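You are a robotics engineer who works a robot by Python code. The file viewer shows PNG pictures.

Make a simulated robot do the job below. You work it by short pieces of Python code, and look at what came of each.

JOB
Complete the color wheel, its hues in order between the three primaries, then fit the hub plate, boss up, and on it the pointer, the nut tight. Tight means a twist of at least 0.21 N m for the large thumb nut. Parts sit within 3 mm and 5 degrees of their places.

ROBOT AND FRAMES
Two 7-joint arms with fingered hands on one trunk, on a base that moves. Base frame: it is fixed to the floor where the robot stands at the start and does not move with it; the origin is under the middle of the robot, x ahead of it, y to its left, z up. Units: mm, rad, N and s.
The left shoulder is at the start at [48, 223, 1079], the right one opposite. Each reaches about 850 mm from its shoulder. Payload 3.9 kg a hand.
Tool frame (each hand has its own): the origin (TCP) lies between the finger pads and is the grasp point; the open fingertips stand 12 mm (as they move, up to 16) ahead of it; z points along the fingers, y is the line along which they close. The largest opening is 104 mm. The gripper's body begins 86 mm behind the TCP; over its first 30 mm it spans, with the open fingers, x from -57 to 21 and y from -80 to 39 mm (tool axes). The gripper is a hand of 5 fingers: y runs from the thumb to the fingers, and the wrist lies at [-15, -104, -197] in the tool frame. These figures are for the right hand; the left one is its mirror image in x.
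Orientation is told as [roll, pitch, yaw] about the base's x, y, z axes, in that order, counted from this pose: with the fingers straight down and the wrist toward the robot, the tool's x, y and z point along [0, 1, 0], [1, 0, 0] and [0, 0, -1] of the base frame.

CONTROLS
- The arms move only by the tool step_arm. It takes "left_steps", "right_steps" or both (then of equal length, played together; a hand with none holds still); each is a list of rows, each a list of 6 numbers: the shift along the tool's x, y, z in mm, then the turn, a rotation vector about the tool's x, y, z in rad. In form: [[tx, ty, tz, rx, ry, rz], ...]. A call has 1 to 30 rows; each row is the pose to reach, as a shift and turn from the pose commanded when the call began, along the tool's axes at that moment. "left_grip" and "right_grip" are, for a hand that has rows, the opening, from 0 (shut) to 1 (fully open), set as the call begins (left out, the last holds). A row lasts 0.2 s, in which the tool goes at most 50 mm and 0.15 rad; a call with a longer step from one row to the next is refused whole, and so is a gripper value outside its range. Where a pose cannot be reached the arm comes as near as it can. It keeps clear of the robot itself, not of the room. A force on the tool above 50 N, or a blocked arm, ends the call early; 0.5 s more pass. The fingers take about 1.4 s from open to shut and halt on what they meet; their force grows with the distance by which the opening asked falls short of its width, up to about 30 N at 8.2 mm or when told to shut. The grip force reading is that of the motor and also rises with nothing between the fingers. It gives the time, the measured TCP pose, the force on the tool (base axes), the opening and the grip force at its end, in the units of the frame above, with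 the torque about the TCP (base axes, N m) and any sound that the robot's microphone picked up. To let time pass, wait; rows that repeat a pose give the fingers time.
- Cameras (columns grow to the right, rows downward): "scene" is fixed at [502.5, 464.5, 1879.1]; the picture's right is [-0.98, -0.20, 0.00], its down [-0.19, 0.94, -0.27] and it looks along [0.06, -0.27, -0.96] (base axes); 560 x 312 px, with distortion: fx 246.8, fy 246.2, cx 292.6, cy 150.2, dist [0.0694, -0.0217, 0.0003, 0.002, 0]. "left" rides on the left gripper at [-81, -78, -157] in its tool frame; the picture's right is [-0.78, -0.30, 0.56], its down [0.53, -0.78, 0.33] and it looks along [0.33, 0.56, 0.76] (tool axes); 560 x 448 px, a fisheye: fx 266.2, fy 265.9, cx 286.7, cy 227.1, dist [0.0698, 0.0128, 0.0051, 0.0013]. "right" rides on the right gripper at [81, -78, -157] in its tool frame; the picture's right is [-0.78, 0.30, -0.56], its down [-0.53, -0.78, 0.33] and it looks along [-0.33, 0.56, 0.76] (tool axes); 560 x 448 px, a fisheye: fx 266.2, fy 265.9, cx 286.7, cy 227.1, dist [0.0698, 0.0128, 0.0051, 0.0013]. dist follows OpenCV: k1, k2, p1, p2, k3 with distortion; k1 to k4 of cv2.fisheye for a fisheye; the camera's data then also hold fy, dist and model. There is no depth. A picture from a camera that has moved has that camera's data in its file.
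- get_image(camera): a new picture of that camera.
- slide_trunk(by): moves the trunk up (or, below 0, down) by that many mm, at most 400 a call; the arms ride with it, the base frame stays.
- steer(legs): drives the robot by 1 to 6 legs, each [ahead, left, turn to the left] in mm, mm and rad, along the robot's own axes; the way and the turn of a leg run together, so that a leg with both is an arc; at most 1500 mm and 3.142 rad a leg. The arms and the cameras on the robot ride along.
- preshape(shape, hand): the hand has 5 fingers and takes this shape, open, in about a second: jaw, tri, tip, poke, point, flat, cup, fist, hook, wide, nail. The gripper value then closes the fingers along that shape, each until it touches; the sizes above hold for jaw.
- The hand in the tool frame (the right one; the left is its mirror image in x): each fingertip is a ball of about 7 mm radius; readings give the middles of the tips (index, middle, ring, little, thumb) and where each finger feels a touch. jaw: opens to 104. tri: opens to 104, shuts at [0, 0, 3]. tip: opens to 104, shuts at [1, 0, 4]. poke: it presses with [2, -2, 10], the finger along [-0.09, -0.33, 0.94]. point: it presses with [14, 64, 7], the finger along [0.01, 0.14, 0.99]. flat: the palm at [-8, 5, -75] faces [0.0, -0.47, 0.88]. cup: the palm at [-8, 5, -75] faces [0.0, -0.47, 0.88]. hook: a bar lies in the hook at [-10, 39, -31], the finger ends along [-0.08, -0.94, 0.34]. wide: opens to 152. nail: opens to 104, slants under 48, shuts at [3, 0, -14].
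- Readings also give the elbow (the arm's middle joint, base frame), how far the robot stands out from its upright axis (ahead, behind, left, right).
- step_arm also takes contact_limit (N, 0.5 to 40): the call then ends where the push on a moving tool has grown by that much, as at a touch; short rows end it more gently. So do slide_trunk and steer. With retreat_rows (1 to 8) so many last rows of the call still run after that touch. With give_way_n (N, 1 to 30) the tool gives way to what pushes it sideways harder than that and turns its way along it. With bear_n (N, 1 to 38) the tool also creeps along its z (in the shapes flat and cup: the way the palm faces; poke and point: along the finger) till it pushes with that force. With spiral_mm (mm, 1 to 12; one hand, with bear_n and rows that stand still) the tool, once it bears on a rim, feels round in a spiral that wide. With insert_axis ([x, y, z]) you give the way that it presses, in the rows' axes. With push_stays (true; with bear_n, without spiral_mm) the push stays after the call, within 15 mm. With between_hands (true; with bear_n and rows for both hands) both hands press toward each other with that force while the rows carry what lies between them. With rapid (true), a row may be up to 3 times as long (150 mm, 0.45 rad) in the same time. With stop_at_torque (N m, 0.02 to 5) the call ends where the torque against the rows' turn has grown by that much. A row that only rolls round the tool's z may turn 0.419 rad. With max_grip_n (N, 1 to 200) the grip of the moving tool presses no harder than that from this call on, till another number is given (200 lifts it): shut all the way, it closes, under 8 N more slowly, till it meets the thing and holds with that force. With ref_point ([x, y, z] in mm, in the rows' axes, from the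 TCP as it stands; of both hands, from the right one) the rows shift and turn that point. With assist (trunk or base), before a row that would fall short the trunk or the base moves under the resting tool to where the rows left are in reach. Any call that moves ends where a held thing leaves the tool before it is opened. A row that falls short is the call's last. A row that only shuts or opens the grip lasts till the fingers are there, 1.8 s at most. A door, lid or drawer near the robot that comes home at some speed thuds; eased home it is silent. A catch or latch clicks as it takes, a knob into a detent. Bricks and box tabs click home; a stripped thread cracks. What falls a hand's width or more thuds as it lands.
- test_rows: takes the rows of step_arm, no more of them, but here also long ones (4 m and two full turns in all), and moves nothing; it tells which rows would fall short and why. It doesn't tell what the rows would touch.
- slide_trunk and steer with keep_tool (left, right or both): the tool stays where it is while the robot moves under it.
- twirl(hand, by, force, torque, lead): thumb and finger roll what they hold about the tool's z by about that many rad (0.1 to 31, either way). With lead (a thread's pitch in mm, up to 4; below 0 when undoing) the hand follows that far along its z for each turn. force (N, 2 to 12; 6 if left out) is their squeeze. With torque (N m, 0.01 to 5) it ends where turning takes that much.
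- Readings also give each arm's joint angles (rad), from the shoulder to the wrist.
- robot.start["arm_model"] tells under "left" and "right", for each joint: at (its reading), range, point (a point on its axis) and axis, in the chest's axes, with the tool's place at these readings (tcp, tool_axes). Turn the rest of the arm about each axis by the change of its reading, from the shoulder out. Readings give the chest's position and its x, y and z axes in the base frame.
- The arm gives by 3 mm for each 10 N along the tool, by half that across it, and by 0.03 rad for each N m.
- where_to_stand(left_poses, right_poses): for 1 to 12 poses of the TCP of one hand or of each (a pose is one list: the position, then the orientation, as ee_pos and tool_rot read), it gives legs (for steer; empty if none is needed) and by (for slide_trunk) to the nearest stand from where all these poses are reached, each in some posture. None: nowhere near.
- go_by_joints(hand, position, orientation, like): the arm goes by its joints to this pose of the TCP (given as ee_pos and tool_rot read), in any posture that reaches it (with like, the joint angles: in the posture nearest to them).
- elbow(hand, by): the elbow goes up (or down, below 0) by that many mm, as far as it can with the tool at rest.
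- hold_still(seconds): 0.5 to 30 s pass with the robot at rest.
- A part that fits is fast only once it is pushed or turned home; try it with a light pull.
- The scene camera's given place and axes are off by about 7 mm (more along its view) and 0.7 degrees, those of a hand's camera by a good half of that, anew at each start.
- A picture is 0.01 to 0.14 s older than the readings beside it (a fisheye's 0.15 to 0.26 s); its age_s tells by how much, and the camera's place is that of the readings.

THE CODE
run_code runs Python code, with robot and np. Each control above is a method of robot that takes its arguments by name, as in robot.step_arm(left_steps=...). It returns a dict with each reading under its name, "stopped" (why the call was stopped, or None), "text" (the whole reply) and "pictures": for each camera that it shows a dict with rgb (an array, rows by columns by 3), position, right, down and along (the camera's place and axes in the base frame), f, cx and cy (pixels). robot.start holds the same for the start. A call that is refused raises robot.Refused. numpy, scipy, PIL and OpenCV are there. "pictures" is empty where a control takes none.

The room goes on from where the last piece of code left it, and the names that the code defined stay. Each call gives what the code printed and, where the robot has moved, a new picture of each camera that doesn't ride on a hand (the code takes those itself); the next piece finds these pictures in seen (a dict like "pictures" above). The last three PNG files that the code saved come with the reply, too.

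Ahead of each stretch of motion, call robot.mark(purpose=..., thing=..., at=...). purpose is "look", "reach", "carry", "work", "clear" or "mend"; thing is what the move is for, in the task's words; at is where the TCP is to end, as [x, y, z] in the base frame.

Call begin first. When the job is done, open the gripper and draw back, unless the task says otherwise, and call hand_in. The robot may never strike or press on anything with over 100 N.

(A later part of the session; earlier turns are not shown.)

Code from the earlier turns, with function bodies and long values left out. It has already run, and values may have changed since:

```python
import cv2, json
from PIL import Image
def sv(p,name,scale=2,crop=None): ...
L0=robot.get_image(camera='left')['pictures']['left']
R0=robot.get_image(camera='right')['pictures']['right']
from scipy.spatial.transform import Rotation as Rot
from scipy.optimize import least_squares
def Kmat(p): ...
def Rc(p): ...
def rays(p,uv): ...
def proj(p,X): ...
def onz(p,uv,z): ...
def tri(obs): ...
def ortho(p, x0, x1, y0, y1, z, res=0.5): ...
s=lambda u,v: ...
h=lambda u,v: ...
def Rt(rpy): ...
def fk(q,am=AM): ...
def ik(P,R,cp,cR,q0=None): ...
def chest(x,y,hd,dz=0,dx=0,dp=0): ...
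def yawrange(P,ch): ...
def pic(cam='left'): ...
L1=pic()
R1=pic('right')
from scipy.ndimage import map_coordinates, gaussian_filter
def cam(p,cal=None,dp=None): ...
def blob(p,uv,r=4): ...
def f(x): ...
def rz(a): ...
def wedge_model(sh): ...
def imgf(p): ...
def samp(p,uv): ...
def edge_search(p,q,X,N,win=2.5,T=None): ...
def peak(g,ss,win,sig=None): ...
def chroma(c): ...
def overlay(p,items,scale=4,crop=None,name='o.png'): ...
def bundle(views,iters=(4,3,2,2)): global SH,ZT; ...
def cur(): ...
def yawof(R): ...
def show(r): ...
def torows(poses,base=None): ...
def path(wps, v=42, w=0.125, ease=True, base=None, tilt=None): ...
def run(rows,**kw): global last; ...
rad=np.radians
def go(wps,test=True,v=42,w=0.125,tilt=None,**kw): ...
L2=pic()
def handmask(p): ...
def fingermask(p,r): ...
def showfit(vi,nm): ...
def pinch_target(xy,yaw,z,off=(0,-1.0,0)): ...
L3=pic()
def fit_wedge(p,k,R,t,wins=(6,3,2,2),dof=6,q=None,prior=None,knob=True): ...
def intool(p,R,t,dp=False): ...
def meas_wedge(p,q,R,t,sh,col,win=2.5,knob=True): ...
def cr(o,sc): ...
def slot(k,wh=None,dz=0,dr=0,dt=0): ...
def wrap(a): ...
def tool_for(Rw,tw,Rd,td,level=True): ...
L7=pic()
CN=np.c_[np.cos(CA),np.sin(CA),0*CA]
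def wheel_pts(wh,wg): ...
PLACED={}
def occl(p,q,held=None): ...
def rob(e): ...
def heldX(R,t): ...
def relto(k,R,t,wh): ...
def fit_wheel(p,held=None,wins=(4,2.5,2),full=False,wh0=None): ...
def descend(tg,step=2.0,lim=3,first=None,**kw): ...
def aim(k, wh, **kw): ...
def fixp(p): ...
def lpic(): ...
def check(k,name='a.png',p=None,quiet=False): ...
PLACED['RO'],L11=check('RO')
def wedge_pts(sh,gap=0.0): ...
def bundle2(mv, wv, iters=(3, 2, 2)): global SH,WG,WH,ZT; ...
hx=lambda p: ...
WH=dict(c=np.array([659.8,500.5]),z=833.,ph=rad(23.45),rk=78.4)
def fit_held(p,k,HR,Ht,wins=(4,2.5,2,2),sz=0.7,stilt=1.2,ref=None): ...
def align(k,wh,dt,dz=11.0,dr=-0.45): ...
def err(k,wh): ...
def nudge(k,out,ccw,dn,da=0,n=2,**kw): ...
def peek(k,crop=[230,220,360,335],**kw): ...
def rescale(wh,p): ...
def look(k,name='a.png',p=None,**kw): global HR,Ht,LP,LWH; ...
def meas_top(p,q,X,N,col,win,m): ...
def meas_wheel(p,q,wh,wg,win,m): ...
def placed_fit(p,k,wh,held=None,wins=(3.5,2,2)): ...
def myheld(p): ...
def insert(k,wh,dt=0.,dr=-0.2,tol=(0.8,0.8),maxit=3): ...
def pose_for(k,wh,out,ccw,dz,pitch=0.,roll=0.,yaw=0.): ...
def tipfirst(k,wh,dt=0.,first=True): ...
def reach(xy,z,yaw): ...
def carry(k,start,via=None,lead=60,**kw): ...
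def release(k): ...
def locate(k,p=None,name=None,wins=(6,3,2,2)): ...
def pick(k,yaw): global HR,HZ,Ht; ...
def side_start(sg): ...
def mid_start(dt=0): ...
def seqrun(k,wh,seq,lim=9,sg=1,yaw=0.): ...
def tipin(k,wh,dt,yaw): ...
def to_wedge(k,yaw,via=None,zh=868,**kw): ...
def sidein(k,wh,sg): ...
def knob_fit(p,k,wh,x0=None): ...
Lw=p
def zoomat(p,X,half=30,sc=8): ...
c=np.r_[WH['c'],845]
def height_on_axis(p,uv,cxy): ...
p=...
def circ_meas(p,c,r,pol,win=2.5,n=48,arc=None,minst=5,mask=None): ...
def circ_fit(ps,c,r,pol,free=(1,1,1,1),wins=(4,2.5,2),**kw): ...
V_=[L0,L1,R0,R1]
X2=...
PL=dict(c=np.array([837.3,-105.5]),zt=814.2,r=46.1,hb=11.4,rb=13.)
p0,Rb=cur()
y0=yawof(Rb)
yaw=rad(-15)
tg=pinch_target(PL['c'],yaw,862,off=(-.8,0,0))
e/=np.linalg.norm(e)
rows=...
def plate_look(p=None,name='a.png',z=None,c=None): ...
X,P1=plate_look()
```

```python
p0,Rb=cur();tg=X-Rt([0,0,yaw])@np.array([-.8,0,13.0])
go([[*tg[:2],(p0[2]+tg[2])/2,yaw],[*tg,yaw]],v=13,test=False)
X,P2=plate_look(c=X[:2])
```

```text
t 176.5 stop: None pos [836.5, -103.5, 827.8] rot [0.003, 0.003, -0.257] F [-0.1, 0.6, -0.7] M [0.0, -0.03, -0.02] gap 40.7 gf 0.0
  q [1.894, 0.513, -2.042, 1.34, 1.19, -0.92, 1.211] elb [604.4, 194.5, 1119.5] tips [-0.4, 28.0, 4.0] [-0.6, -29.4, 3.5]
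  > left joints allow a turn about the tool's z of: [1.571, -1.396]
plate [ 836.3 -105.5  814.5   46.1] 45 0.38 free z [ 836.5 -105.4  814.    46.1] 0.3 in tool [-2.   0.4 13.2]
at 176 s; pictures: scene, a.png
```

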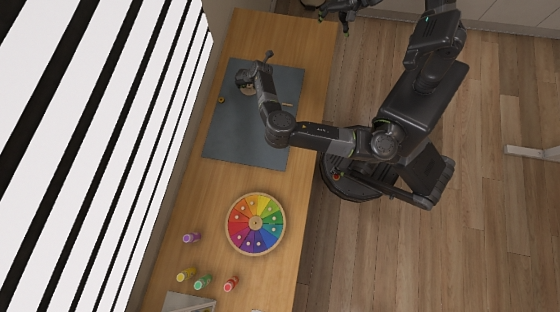

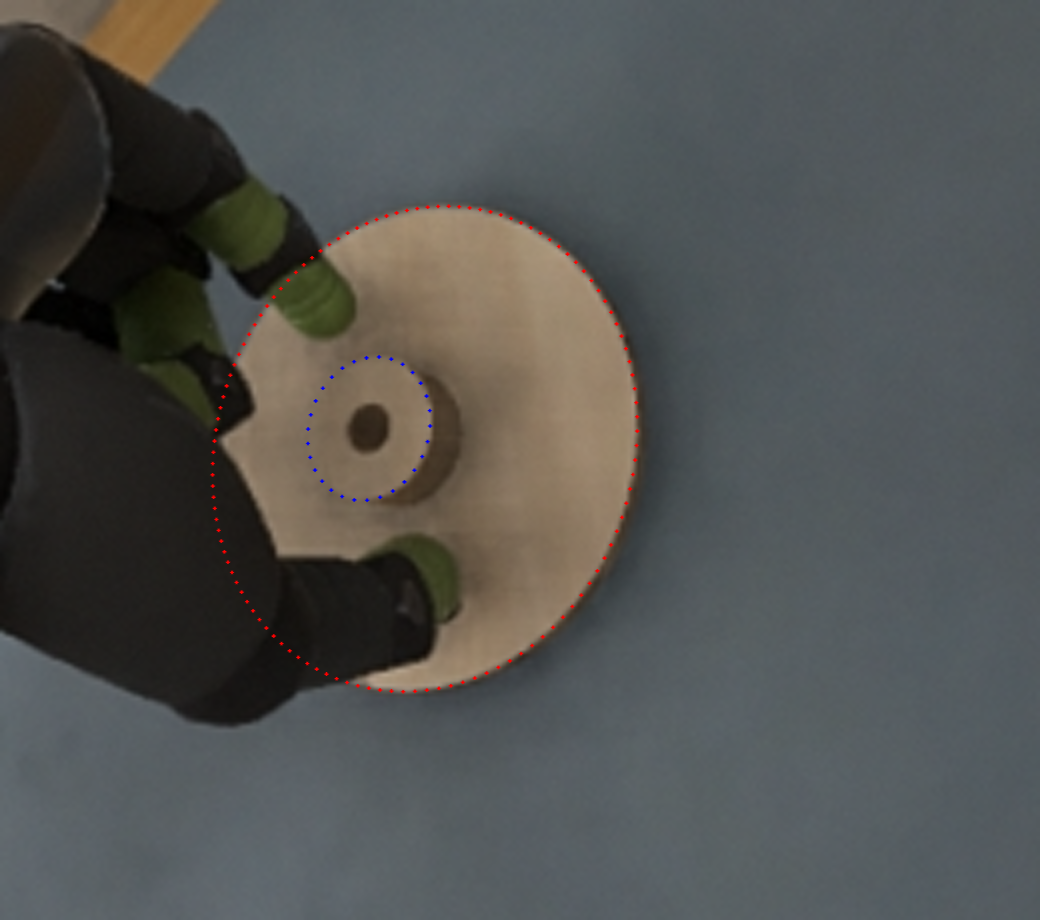

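```python
run([[-0.9,0,1.4,0,0,0]]*3,left_grip=0.0,max_grip_n=11)
def plate_held(p,R,t,name=None,stilt=3,zr=None,sz=.6):
    # R,t: plate top centre in the tool frame
    Rr=Rt(p['rpy']);q=cam(p);zr=t[2] if zr is None else zr
    for win in (5,3,2):
        obs=[]
        for rr,hh,pol,n in ((PL['r'],0,1,72),(4.0,PL['hb'],-1,16)):
            A=np.linspace(0,2*np.pi,n,endpoint=False);N=np.c_[np.cos(A),np.sin(A),0*A];Pl=N*rr+[0,0,hh];X=(Pl@R.T+t)@Rr.T+p['tcp'];Nw=N@R.T@Rr.T
            u,nn,ss,pr=edge_search(p,q,X,Nw,win,np.cross((Rr@R)[:,2],Nw))
            g=np.linalg.norm(gaussian_filter(pr,(0,1.3,0),order=(0,1,0)),axis=2)*4 if pol==1 else np.maximum(gaussian_filter(pr.mean(2),(0,1.3),order=(0,1))*4*1.7,0)
            off,i,st=peak(g,ss,win,win*.7);ok=(st>5)&(np.abs(off)<win)
            if pol==1:
                ok&=map_coordinates(p['mask'],[u[:,1],u[:,0]],order=0,mode='nearest')==0
                cin=pr[np.arange(n),np.clip(i-8,0,None)];ok&=(cin[:,0]>cin[:,1])&(cin[:,1]>cin[:,2])&(cin[:,2]>.5*cin[:,0])&(cin[:,0]>70)
            else: ok&=(pr[:,-1].mean(1)>60)
            obs.append((Pl[ok],(u+nn*off[:,None])[ok],nn[ok]))
        Pl,U,nn=[np.concatenate(a) for a in zip(*obs)]
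        un=lambda x:(Rot.from_rotvec([x[3]/100,x[4]/100,0]).as_matrix()@R,t+x[:3])
        def f(x):
            a,b=un(x);return np.r_[rob(np.sum((proj(q,(Pl@a.T+b)@Rr.T+p['tcp'])-U)*nn,1)/.4),(b[2]-zr)/sz,a[:2,2]/rad(stilt)]
        sol=least_squares(f,np.zeros(5));R,t=un(sol.x)
    print('plate in tool',t.round(2),'axis',R[:,2].round(3),len(obs[0][0]),len(obs[1][0]),np.sqrt(np.mean(sol.fun**2)).round(2),np.sqrt(np.diag(np.linalg.pinv(sol.jac.T@sol.jac))).round(2))
    if name: overlay(p,[(proj(q,(Pl@R.T+t)@Rr.T+p['tcp']),(255,255,255)),(U,(0,0,255))],4,crop=[200,170,460,400],name=name)
    return R,t
p=lpic();PR,Pt=plate_held(p,np.diag([1.,-1,-1]),np.array([-1,0,12.3]),name='a.png',sz=2)
```

```text
t 177.6 stop: None pos [835.1, -103.5, 827.4] rot [0.003, 0.003, -0.257] F [0.2, 0.0, 0.7] M [0.0, -0.01, -0.02] gap 17.5 gf 10.3
  q [1.892, 0.511, -2.042, 1.339, 1.189, -0.918, 1.213] elb [604.3, 195.7, 1117.5] tips [-0.1, 17.6, 4.7] [0.5, -19.0, 3.5]
  > left_mean force: [0.18, -0.15, 0.22]
  > left_touch: [[-0.6, 12.1, 5.9], -, -, -, [0.8, -13.3, 3.6]]
  > left joints allow a turn about the tool's z of: [1.571, -1.396]
plate in tool [-1.78  0.51 12.11] axis [ 0.001 -0.005 -1.   ] 49 16 0.5 [0.11 0.11 0.24 0.45 0.61]
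at 178 s; pictures: scene, a.png
```

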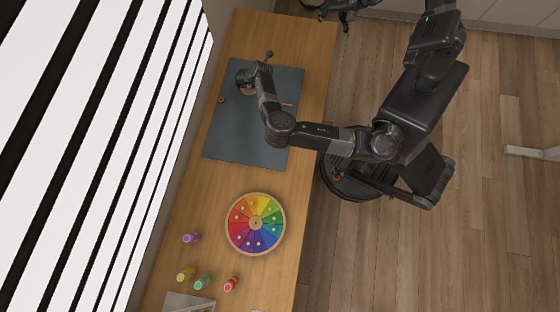

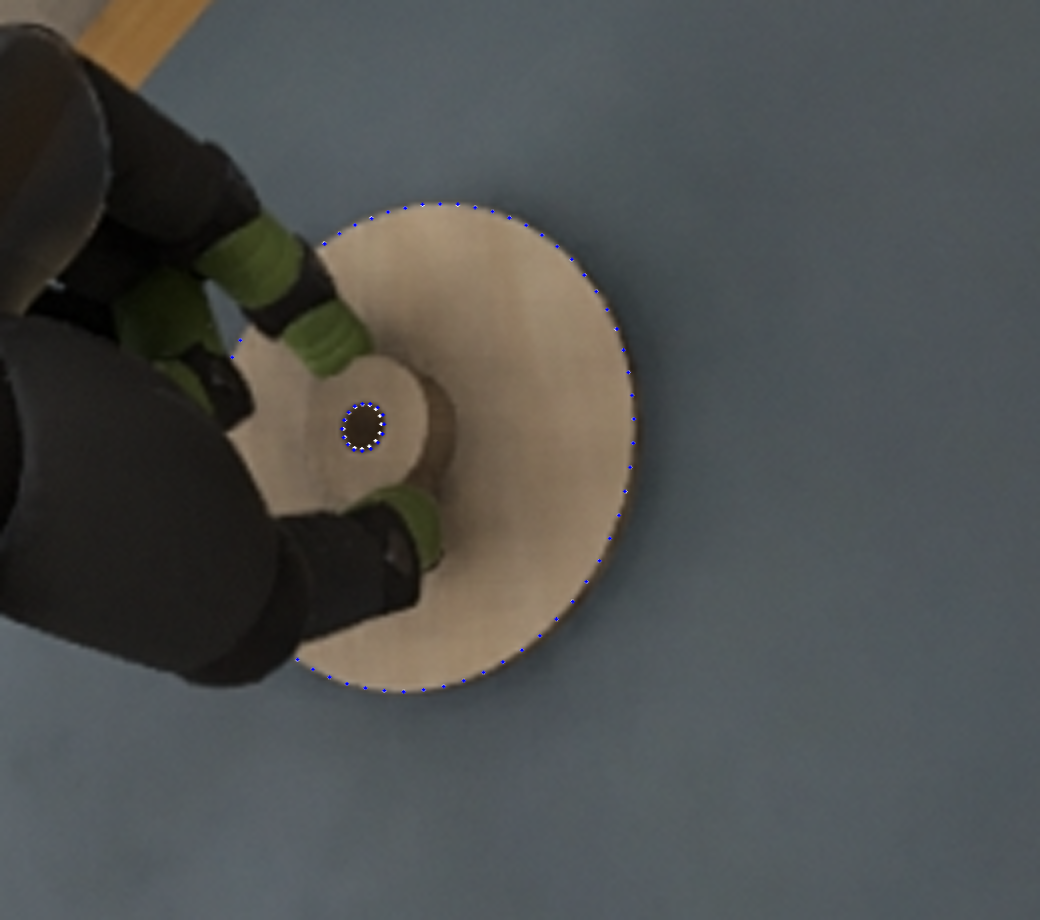

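```python
PZ=12.5;yaw=rad(-15);WH['c']=np.array([661.,499.2]);WH['ph']=rad(23.15)
for k,v in dict(RV=(0.39,-0.89),V=(0.07,1.44),BG=(0.1,-0.61),RO=(-1.13,0.51),O=(-1.31,-0.55),YO=(0.31,-0.77),YG=(0.29,0.73),BV=(0.2,0.7),G=(-.6,.2)).items(): PLACED[k]=np.r_[v,0.]
p0,Rb=cur();y0=yawof(Rb);tg=np.r_[WH['c'],869.7+10+3.1]-Rt([0,0,yaw])@Pt;e=tg[:2]-p0[:2];e/=np.linalg.norm(e)
robot.mark(purpose='carry',thing='hub plate',at=[661,499,849])
go([[*(p0[:2]+e*1),p0[2]+20,y0],[*(p0[:2]+e*60),895,y0],[*(tg[:2]-e*110),915,yaw],[*(tg[:2]-e*12),tg[2]+12,yaw],[*tg,yaw]],v=38)
def post_look(p,heldpts):
    wh,_,iw=fit_wheel(p,heldpts);wh=rescale(wh,p)
    kn={k:knob_fit(p,k,wh) for k in PLACED};d=[slot(k,wh)[0][:2,:2]@(v[0]-PLACED[k][:2]) for k,v in kn.items() if v is not None and v[1]>=12]
    print('wheel',wh['c'].round(2),round(wh['zfit'],1),np.degrees(wh['ph']).round(2),iw['n'],iw['rms'],'knob shift',np.round(d,1).tolist())
    return wh,iw
def plate_state(name='a.png'):
    global PR,Pt,LP
    p=lpic();LP=p;PR,Pt=plate_held(p,PR,Pt,zr=PZ,sz=.4);Rr=Rt(p['rpy']);R=Rr@PR;t=p['tcp']+Rr@Pt
    wh,iw=post_look(p,CN*PL['r']@R.T+t);b=t-R[:,2]*3.1;d=b-np.r_[wh['c'],wh['z']]
    print('plate bottom rel. to hub centre',d.round(2),'tilt deg',np.degrees(R[:2,2]).round(1))
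    q=cam(p);overlay(p,[(iw['m'],(255,255,255)),(iw['u'],(0,0,255)),(proj(q,CN*PL['r']@R.T+t),(255,0,0))],3,crop=[180,130,520,448],name=name)
    return d,R,wh
d,R,wh=plate_state()
```

```text
t 182.8 stop: None pos [664.9, 504.2, 891.1] rot [-0.003, -0.004, -0.271] F [-0.1, -0.4, 0.0] M [0.01, -0.03, 0.02] gap 19.4 gf 11.0
  q [2.367, 2.11, -1.763, 1.613, 1.477, -1.354, -0.365] elb [289.8, 490.5, 980.5] tips [-0.7, 15.5, 3.7] [0.3, -17.8, 2.6]
  > left_touch: [[-1.1, 11.8, 4.7], -, -, -, [1.3, -12.4, 3.0]]
  > left joints allow a turn about the tool's z of: [1.745, -2.094]
plate in tool [-1.29  0.18 11.85] axis [-0.    -0.008 -1.   ] 50 16 0.64 [0.1  0.1  0.22 0.48 0.59]
wheel [661.44 499.01] 833.9 23.31 267 0.82 knob shift [[-0.0, -0.3], [-0.3, -0.3], [-0.1, -0.4], [-0.5, 0.2], [-0.4, -0.0], [-0.0, -0.4], [-0.3, -0.2]]
plate bottom rel. to hub centre [ 3.36  3.84 43.59] tilt deg [-0.6  0.3]
at 183 s; pictures: scene, a.png
```

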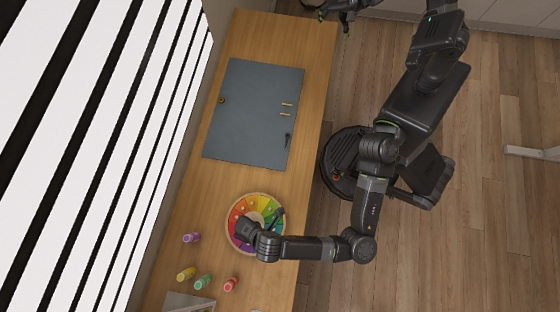

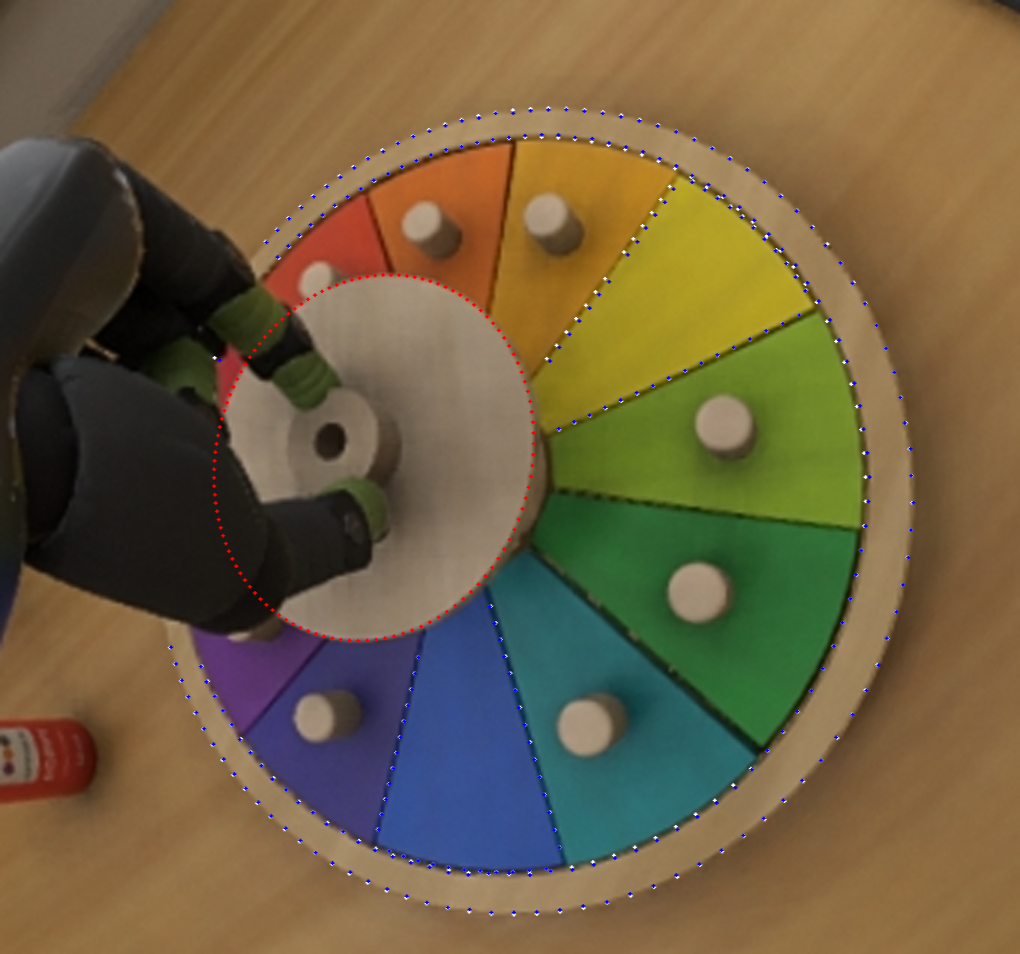

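```python
BIAS=np.array([0.4,0.3])
def shift(dv,n=2,**kw):
    p0,Rb=cur();dv=np.array(dv,float);return run(torows([(p0+np.r_[dv[:2]*min(1,(i+1)/max(n-1,1)),dv[2]*(i+1)/n],Rb) for i in range(n)]),**kw)
shift([*(-d[:2]-BIAS),39.0-d[2]],n=3)
d,R,wh=plate_state()
```

```text
t 183.7 stop: None pos [661.2, 497.3, 886.7] rot [-0.003, -0.004, -0.271] F [-0.1, 0.1, -0.6] M [0.0, -0.02, 0.04] gap 19.4 gf 11.2
  q [2.361, 2.128, -1.773, 1.644, 1.473, -1.34, -0.349] elb [281.2, 492.9, 980.1] tips [-0.7, 15.5, 3.7] [0.3, -17.8, 2.6]
  > left_touch: [[0.3, 12.4, 4.0], -, -, -, [1.1, -12.5, 3.1]]
  > left joints allow a turn about the tool's z of: [1.745, -2.094]
plate in tool [-1.28  0.19 11.9 ] axis [-0.001 -0.007 -1.   ] 50 16 0.59 [0.1  0.1  0.22 0.46 0.58]
wheel [659.48 498.35] 832.4 23.37 261 0.82 knob shift [[-0.3, -0.0], [-0.3, -0.3], [-0.6, 0.3], [-0.3, -0.0], [0.1, -0.3], [-0.1, -0.3]]
plate bottom rel. to hub centre [ 1.63 -2.4  38.66] tilt deg [-0.6  0.3]
at 184 s; pictures: scene, a.png
```

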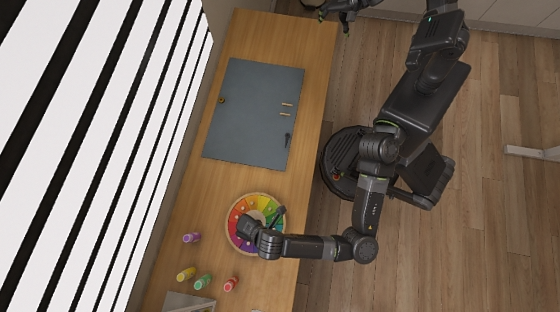

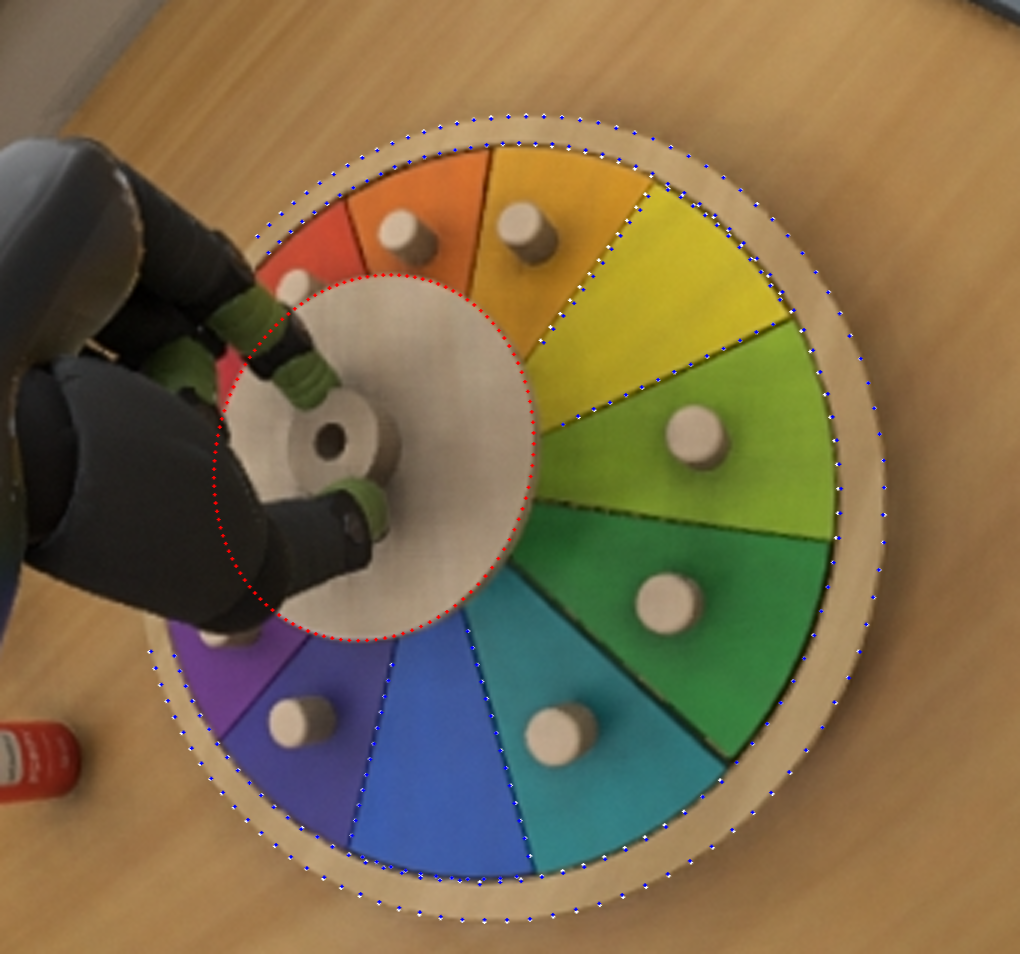

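```python
p0,Rb=cur();c=-d[:2]-BIAS
run(torows([(p0+np.r_[c,z],Rb) for z in (-0.3,-1.5,-3,-4.5,-6,-7.5)]),contact_limit=2.0)
d,R,wh=plate_state()
```

```text
t 185.2 stop: stopped in row 5 (left hand): the force on the tool changed by as much as was asked; the commanded pose now lies on the row's line, as far along as the tool got pos [658.3, 499.5, 883.4] rot [-0.003, -0.004, -0.271] F [1.0, -0.1, -0.6] M [-0.02, -0.05, -0.01] gap 19.6 gf 11.3
  q [2.372, 2.136, -1.768, 1.644, 1.47, -1.351, -0.358] elb [281.4, 491.6, 977.2] tips [-0.7, 15.5, 3.7] [-1.2, -16.8, 3.3]
  > left_touch: [[-1.2, 11.4, 4.6], -, -, -, [0.0, -12.0, 3.9]]
  > left joints allow a turn about the tool's z of: [1.745, -2.094]
  > stopped in row 5 (left hand): the force on the tool changed by as much as was asked; the commanded pose now lies on the row's line, as far along as the tool got
plate in tool [-1.13  0.56 11.88] axis [-0.056 -0.004 -0.998] 49 16 0.61 [0.1  0.1  0.24 0.49 0.64]
wheel [659.09 498.65] 833.5 23.33 259 0.83 knob shift [[-0.3, -0.1], [-0.2, -0.1], [-0.5, 0.4], [-0.3, 0.1], [0.1, -0.2], [-0.2, -0.1]]
plate bottom rel. to hub centre [-0.45 -0.28 35.81] tilt deg [-1.2 -2.8]
at 185 s; pictures: scene, a.png
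```

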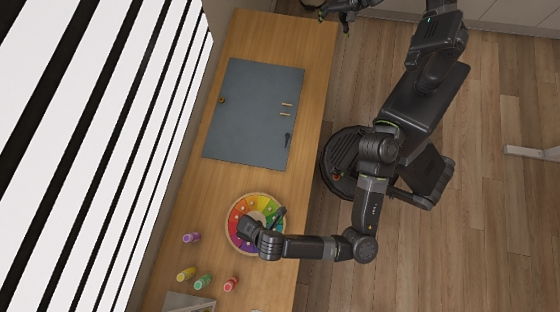

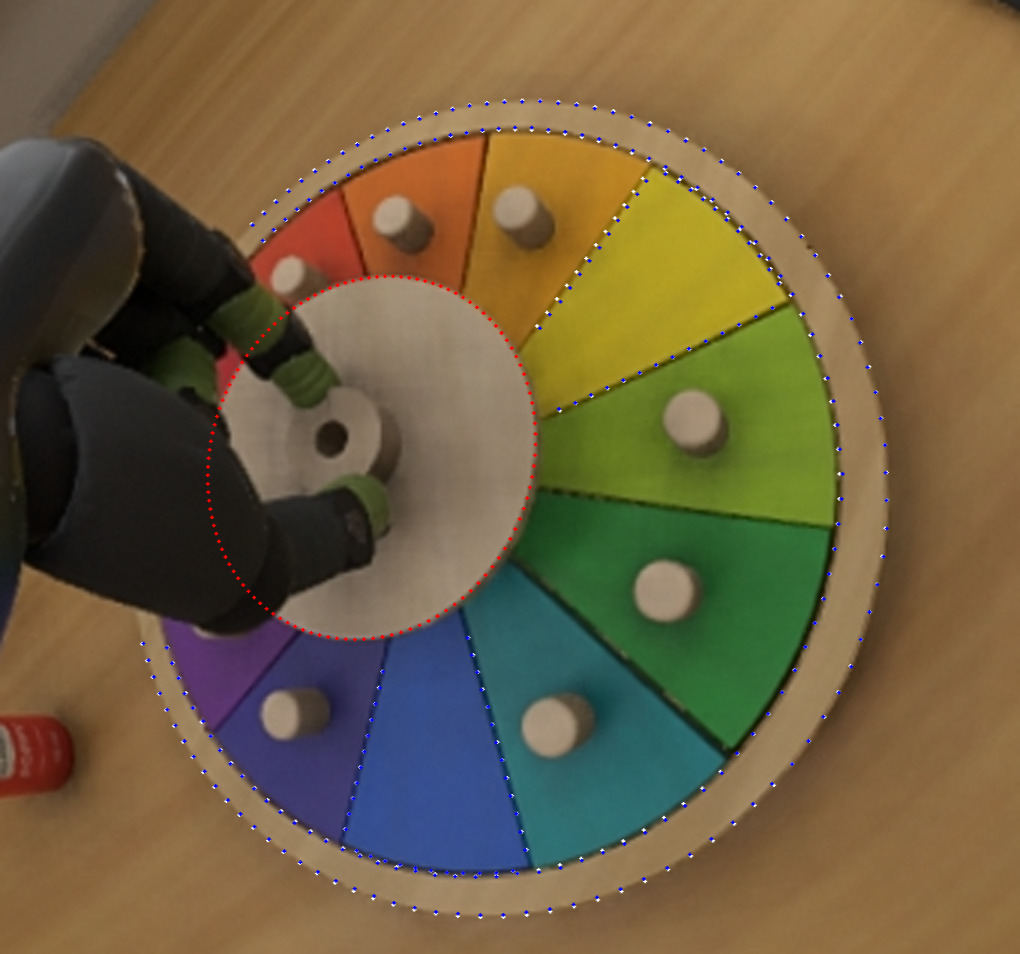

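```python
p0,Rb=cur()
run(torows([(p0+np.r_[0.7,0.9,z],Rb) for z in (-0.5,-2,-3.5,-5.5,-8,-11)]),contact_limit=5.0)
d,R,wh=plate_state()
```

```text
t 186.7 stop: None pos [659.1, 500.1, 873.5] rot [-0.003, -0.004, -0.271] F [0.7, 1.1, 1.1] M [0.01, 0.0, 0.02] gap 19.7 gf 11.1
  q [2.37, 2.149, -1.794, 1.642, 1.468, -1.323, -0.368] elb [278.7, 492.9, 971.8] tips [-0.7, 15.5, 3.7] [-0.1, -17.4, 2.6]
  > left_touch: [[-1.2, 11.6, 4.2], -, -, -, [1.0, -11.7, 3.2]]
  > left joints allow a turn about the tool's z of: [1.92, -2.094]
plate in tool [-0.69  0.73 11.93] axis [-0.078 -0.006 -0.997] 48 16 0.61 [0.1  0.1  0.24 0.52 0.64]
wheel [658.73 498.17] 830.8 23.33 258 0.86 knob shift [[-0.5, 0.1], [-0.5, -0.2], [-0.5, 0.5], [-0.4, 0.1], [0.1, -0.2], [-0.3, -0.1]]
plate bottom rel. to hub centre [ 1.02  1.23 25.55] tilt deg [-1.7 -4. ]
at 187 s; pictures: scene, a.png
```

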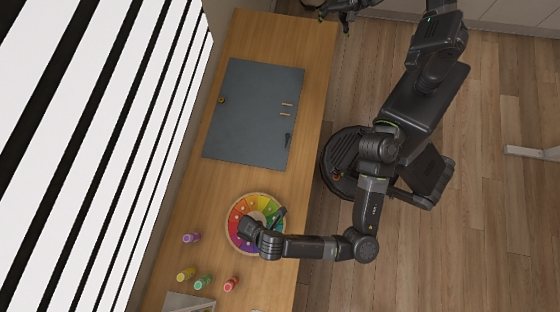

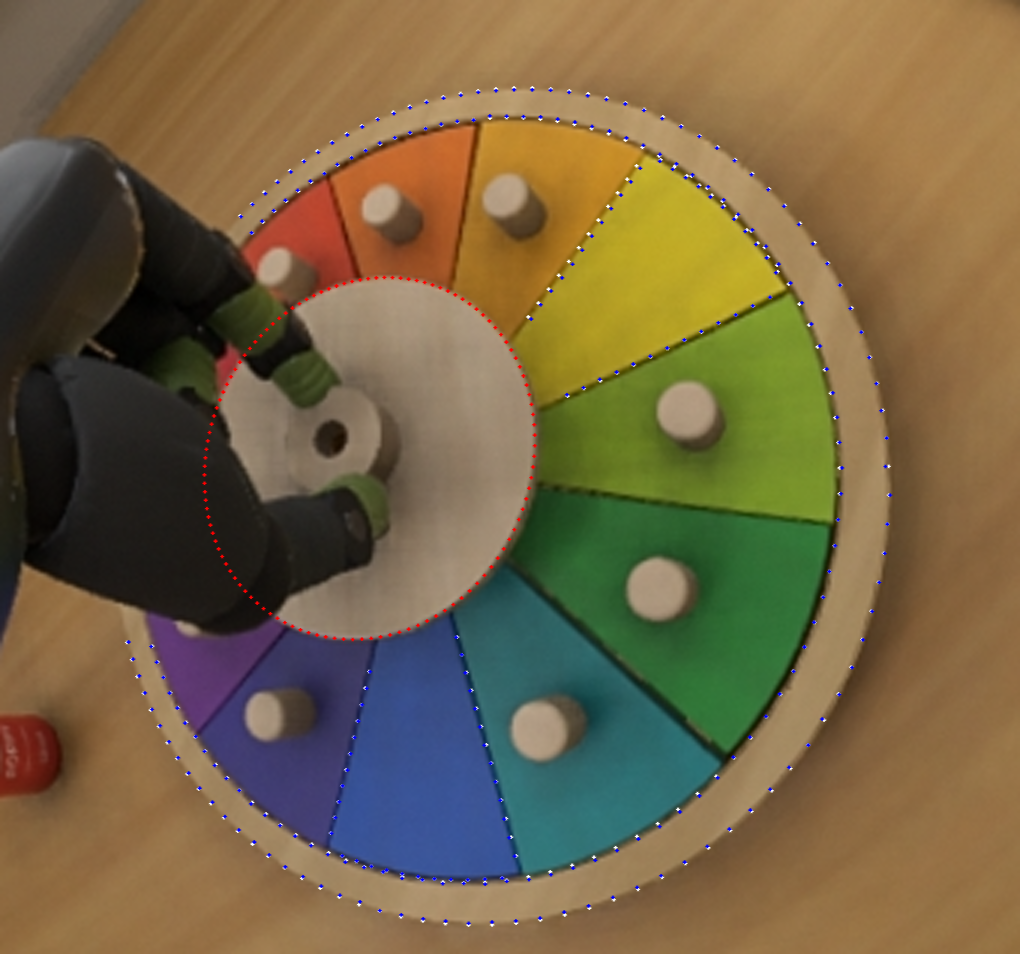

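```python
p0,Rb=cur()
run(torows([(p0+np.r_[0.4,0.8,z],Rb) for z in (-3,-7.5,-12,-16.5,-20.5,-23,-24.8,-26.3,-27.5)]),contact_limit=5.0)
d,R,wh=plate_state();sv(LP,'b.png',8,(240,220,380,350))
```

```text
t 187.8 stop: stopped in row 3 (left hand): the force on the tool changed by as much as was asked; the commanded pose now lies on the row's line, as far along as the tool got pos [658.4, 501.4, 873.4] rot [-0.003, -0.004, -0.271] F [1.3, -1.0, 0.0] M [0.02, -0.03, 0.0] gap 19.8 gf 11.3
  q [2.365, 2.147, -1.796, 1.637, 1.473, -1.316, -0.372] elb [282.5, 489.6, 973.2] tips [-0.7, 15.5, 3.7] [-0.1, -17.4, 2.6]
  > left_touch: [[-0.7, 11.3, 3.7], -, -, -, [1.3, -11.9, 3.8]]
  > left joints allow a turn about the tool's z of: [1.92, -2.094]
  > stopped in row 3 (left hand): the force on the tool changed by as much as was asked; the commanded pose now lies on the row's line, as far along as the tool got
plate in tool [-1.62  0.7  11.69] axis [ 0.016  0.001 -1.   ] 50 16 0.61 [0.11 0.1  0.22 0.43 0.57]
wheel [659.52 499.24] 835.3 23.29 259 0.86 knob shift [[-0.3, -0.0], [-0.2, -0.1], [-0.5, 0.4], [-0.4, 0.1], [0.1, -0.2], [-0.2, 0.0]]
plate bottom rel. to hub centre [-0.85  0.31 25.43] tilt deg [0.1 1.1]
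at 188 s; pictures: scene, a.png, b.png
```

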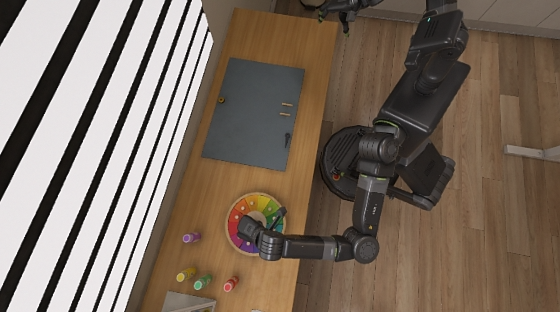

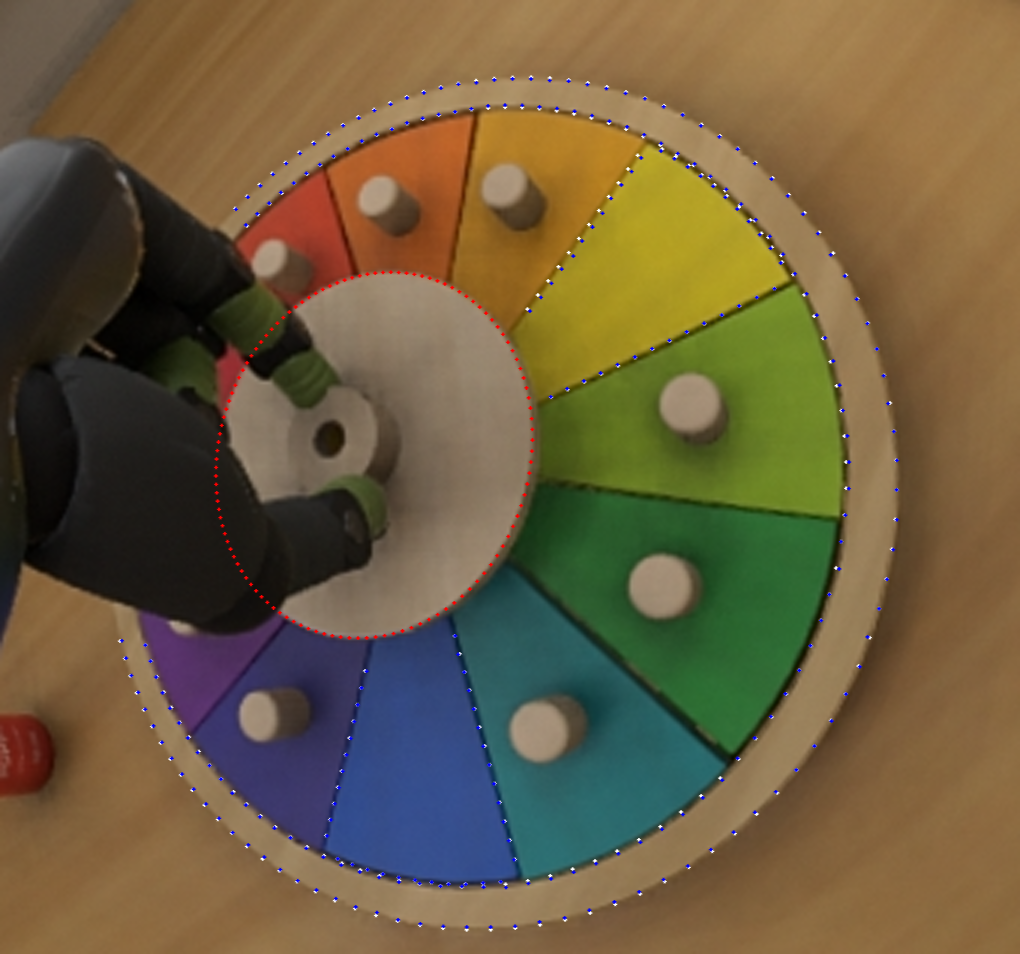

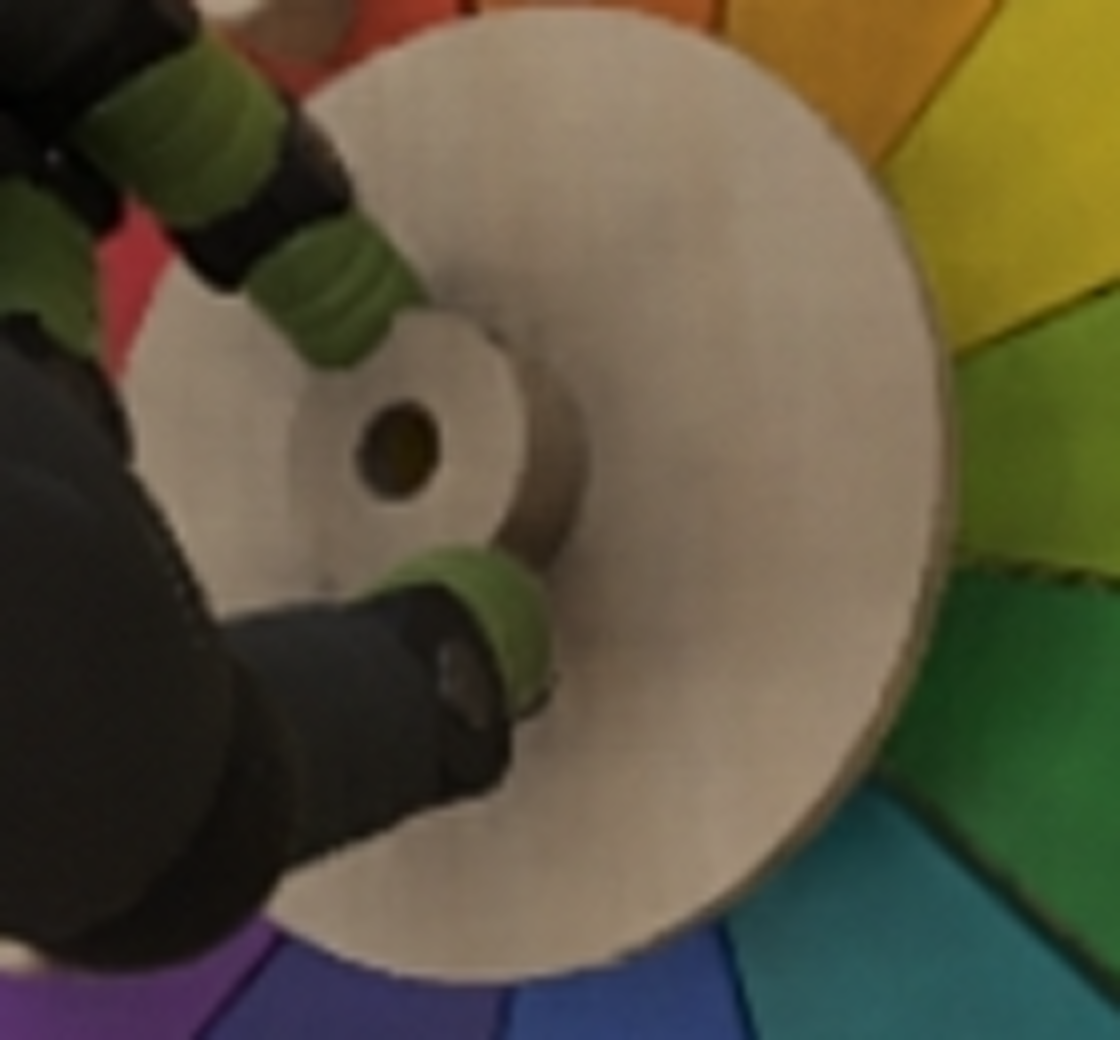

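```python
p0,Rb=cur()
run(torows([(p0+np.r_[0.7,-0.4,z],Rb) for z in (-1.5,-3,-5,-7.5,-10.5,-14,-17.5,-20.5,-23,-24.8,-26.3,-27.5)]),contact_limit=7.0)
d,R,wh=plate_state();sv(LP,'b.png',8,(240,220,380,350))
```

```text
t 190.4 stop: None pos [660.7, 502.2, 848.7] rot [-0.001, -0.007, -0.27] F [-1.9, -0.2, 4.3] M [-0.02, -0.01, -0.02] gap 19.9 gf 11.1
  q [2.361, 2.166, -1.859, 1.63, 1.471, -1.248, -0.393] elb [274.9, 489.4, 966.7] tips [-0.7, 15.5, 3.7] [-0.1, -17.4, 2.6]
  > left_touch: [[-0.5, 13.0, 4.9], -, -, -, [0.1, -13.3, 2.4]]
  > left joints allow a turn about the tool's z of: [2.443, -2.443]
plate in tool [-1.28  0.62 11.92] axis [-0.004 -0.006 -1.   ] 50 15 0.72 [0.11 0.11 0.25 0.48 0.61]
wheel [660.71 500.28] 833.1 23.37 246 0.88 knob shift [[-0.3, -0.1], [-0.2, -0.2], [-0.6, 0.2], [-0.4, -0.1], [-0.0, -0.4], [-0.2, -0.2]]
plate bottom rel. to hub centre [0.37 0.48 0.78] tilt deg [-0.8  0. ]
at 190 s; pictures: scene, a.png, b.png
```

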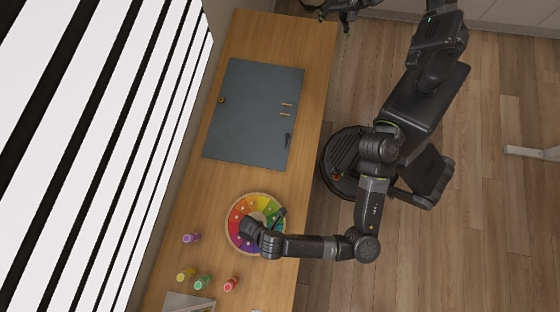

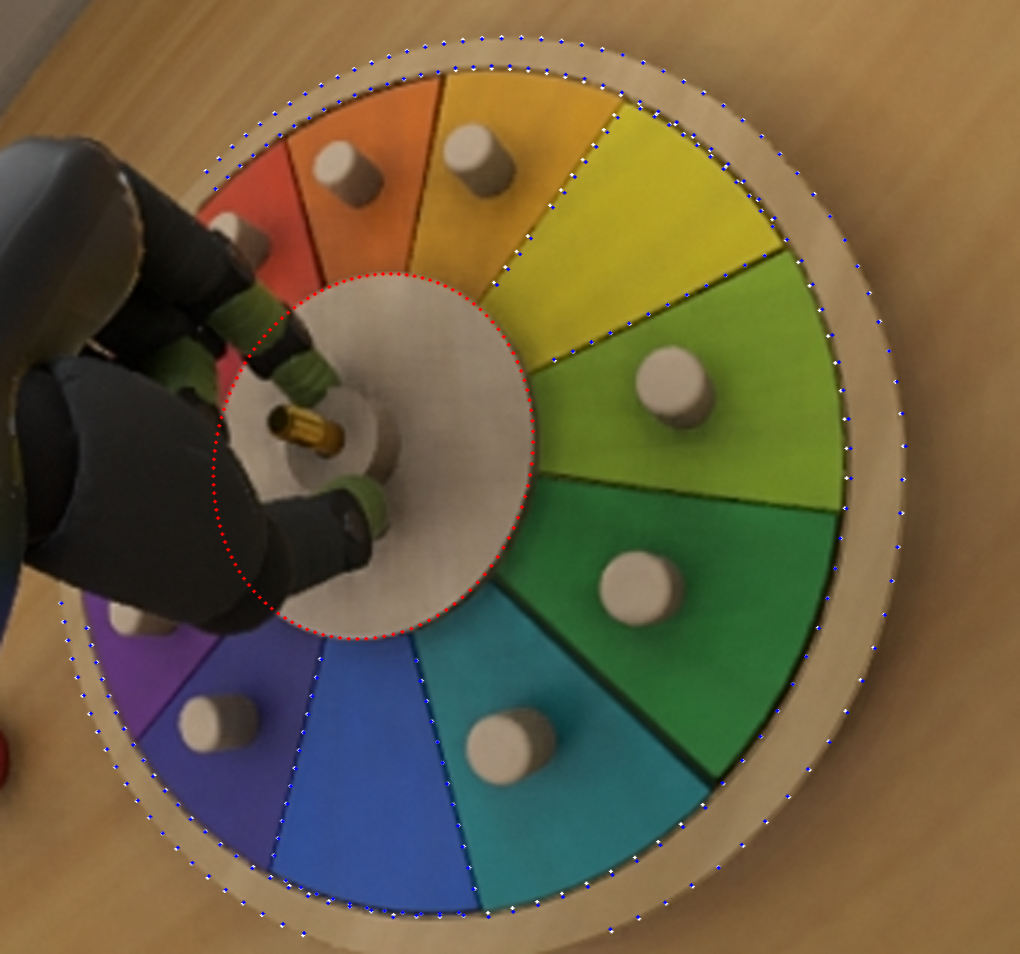

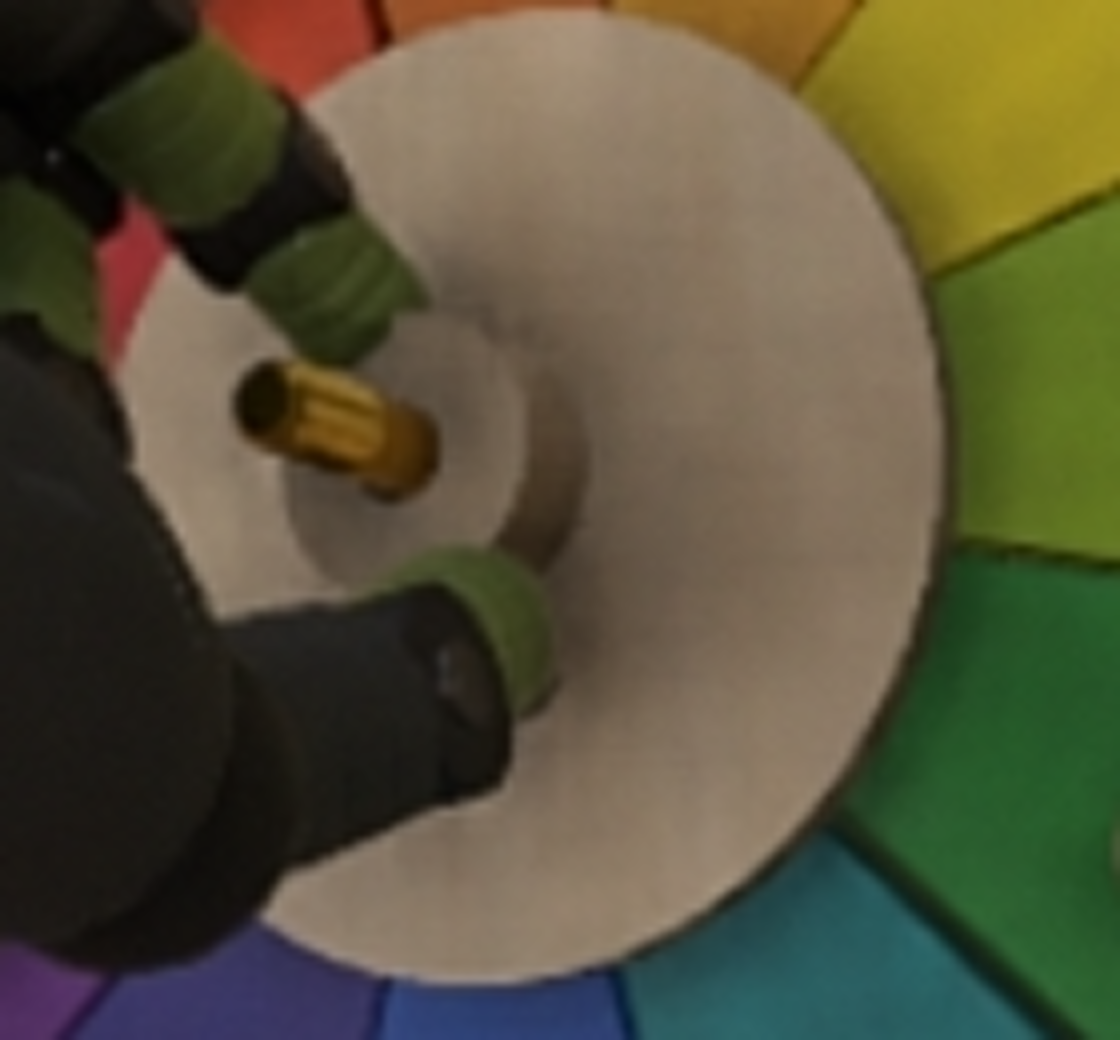

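```python
robot.mark(purpose='clear',thing='hub plate',at=[661,500,890])
run([[0,0,-0.8,0,0,0]],left_grip=0.40)
Lp=lpic()
PT=dict(c=np.array([609.4,104.1]),a=np.arctan2(167.6-104.1,607.1-609.4),zt=817.3)
for y in (15,0,-10,-20,-30,-45): print(y,reach(PT['c'],808,y))
```

```text
t 193.0 stop: None pos [661.1, 501.1, 848.9] rot [-0.003, -0.006, -0.271] F [-0.4, 0.2, 4.2] M [0.03, 0.02, 0.0] gap 40.4 gf 0.1
  q [2.36, 2.162, -1.859, 1.628, 1.473, -1.246, -0.393] elb [274.8, 490.5, 969.1] tips [0.4, 28.9, 4.9] [-0.1, -31.4, 2.7]
  > left_touch: [[-3.8, 31.6, 12.0], -, -, -, [-3.4, -34.2, 11.7]]
  > left joints allow a turn about the tool's z of: [2.443, -2.443]
15 ok
0 ok
-10 ok
-20 ok
-30 ok
-45 ok
at 193 s; pictures: scene
```

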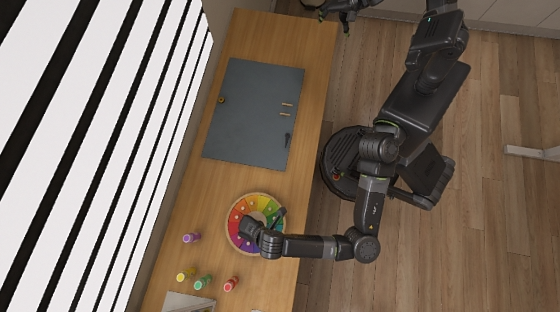

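```python
p0,Rb=cur();y0=yawof(Rb);yaw=rad(-14);tg=np.r_[PT['c'],862];e=tg[:2]-p0[:2];e/=np.linalg.norm(e)
robot.mark(purpose='reach',thing='pointer',at=[609,104,815])
r=go([[p0[0],p0[1],p0[2]+34,y0],[*(p0[:2]+e*35),905,y0],[*(p0[:2]+e*150),905,y0],[*(tg[:2]-e*45),884,yaw],[*tg,yaw]])
if r:
    last=robot.preshape(shape='nail',hand='left');show(last);print(last['left_fingertips'])
    p=lpic();sv(p,'a.png',4,(200,170,460,400))
```

```text
t 196.5 stop: None pos [613.5, 100.9, 860.0] rot [-0.004, 0.0, -0.239] F [0.0, -0.1, -0.2] M [-0.02, 0.0, -0.04] gap 41.4 gf 0.0
  q [2.14, 1.37, -2.122, 2.496, 0.878, -1.281, 1.422] elb [479.3, 440.4, 1097.8] tips [-0.5, 28.6, 3.3] [0.5, -29.3, 3.0]
  > left joints allow a turn about the tool's z of: [4.189, -1.571]
t 197.4 stop: None pos [611.5, 100.9, 860.6] rot [-0.004, 0.0, -0.239] F [0.3, 0.3, -0.1] M [0.01, 0.0, -0.01] gap 92.8 gf 0.1
  q [2.14, 1.372, -2.122, 2.499, 0.876, -1.283, 1.424] elb [479.3, 440.4, 1097.8] tips [-0.2, 56.7, 3.1] [-0.9, -57.0, 2.3]
[[-0.2, 56.7, 3.1], [8.6, -3.6, -46.8], [25.2, -7.1, -55.0], [35.5, -7.8, -61.4], [-0.9, -57.0, 2.3]]
at 198 s; pictures: scene, a.png
```

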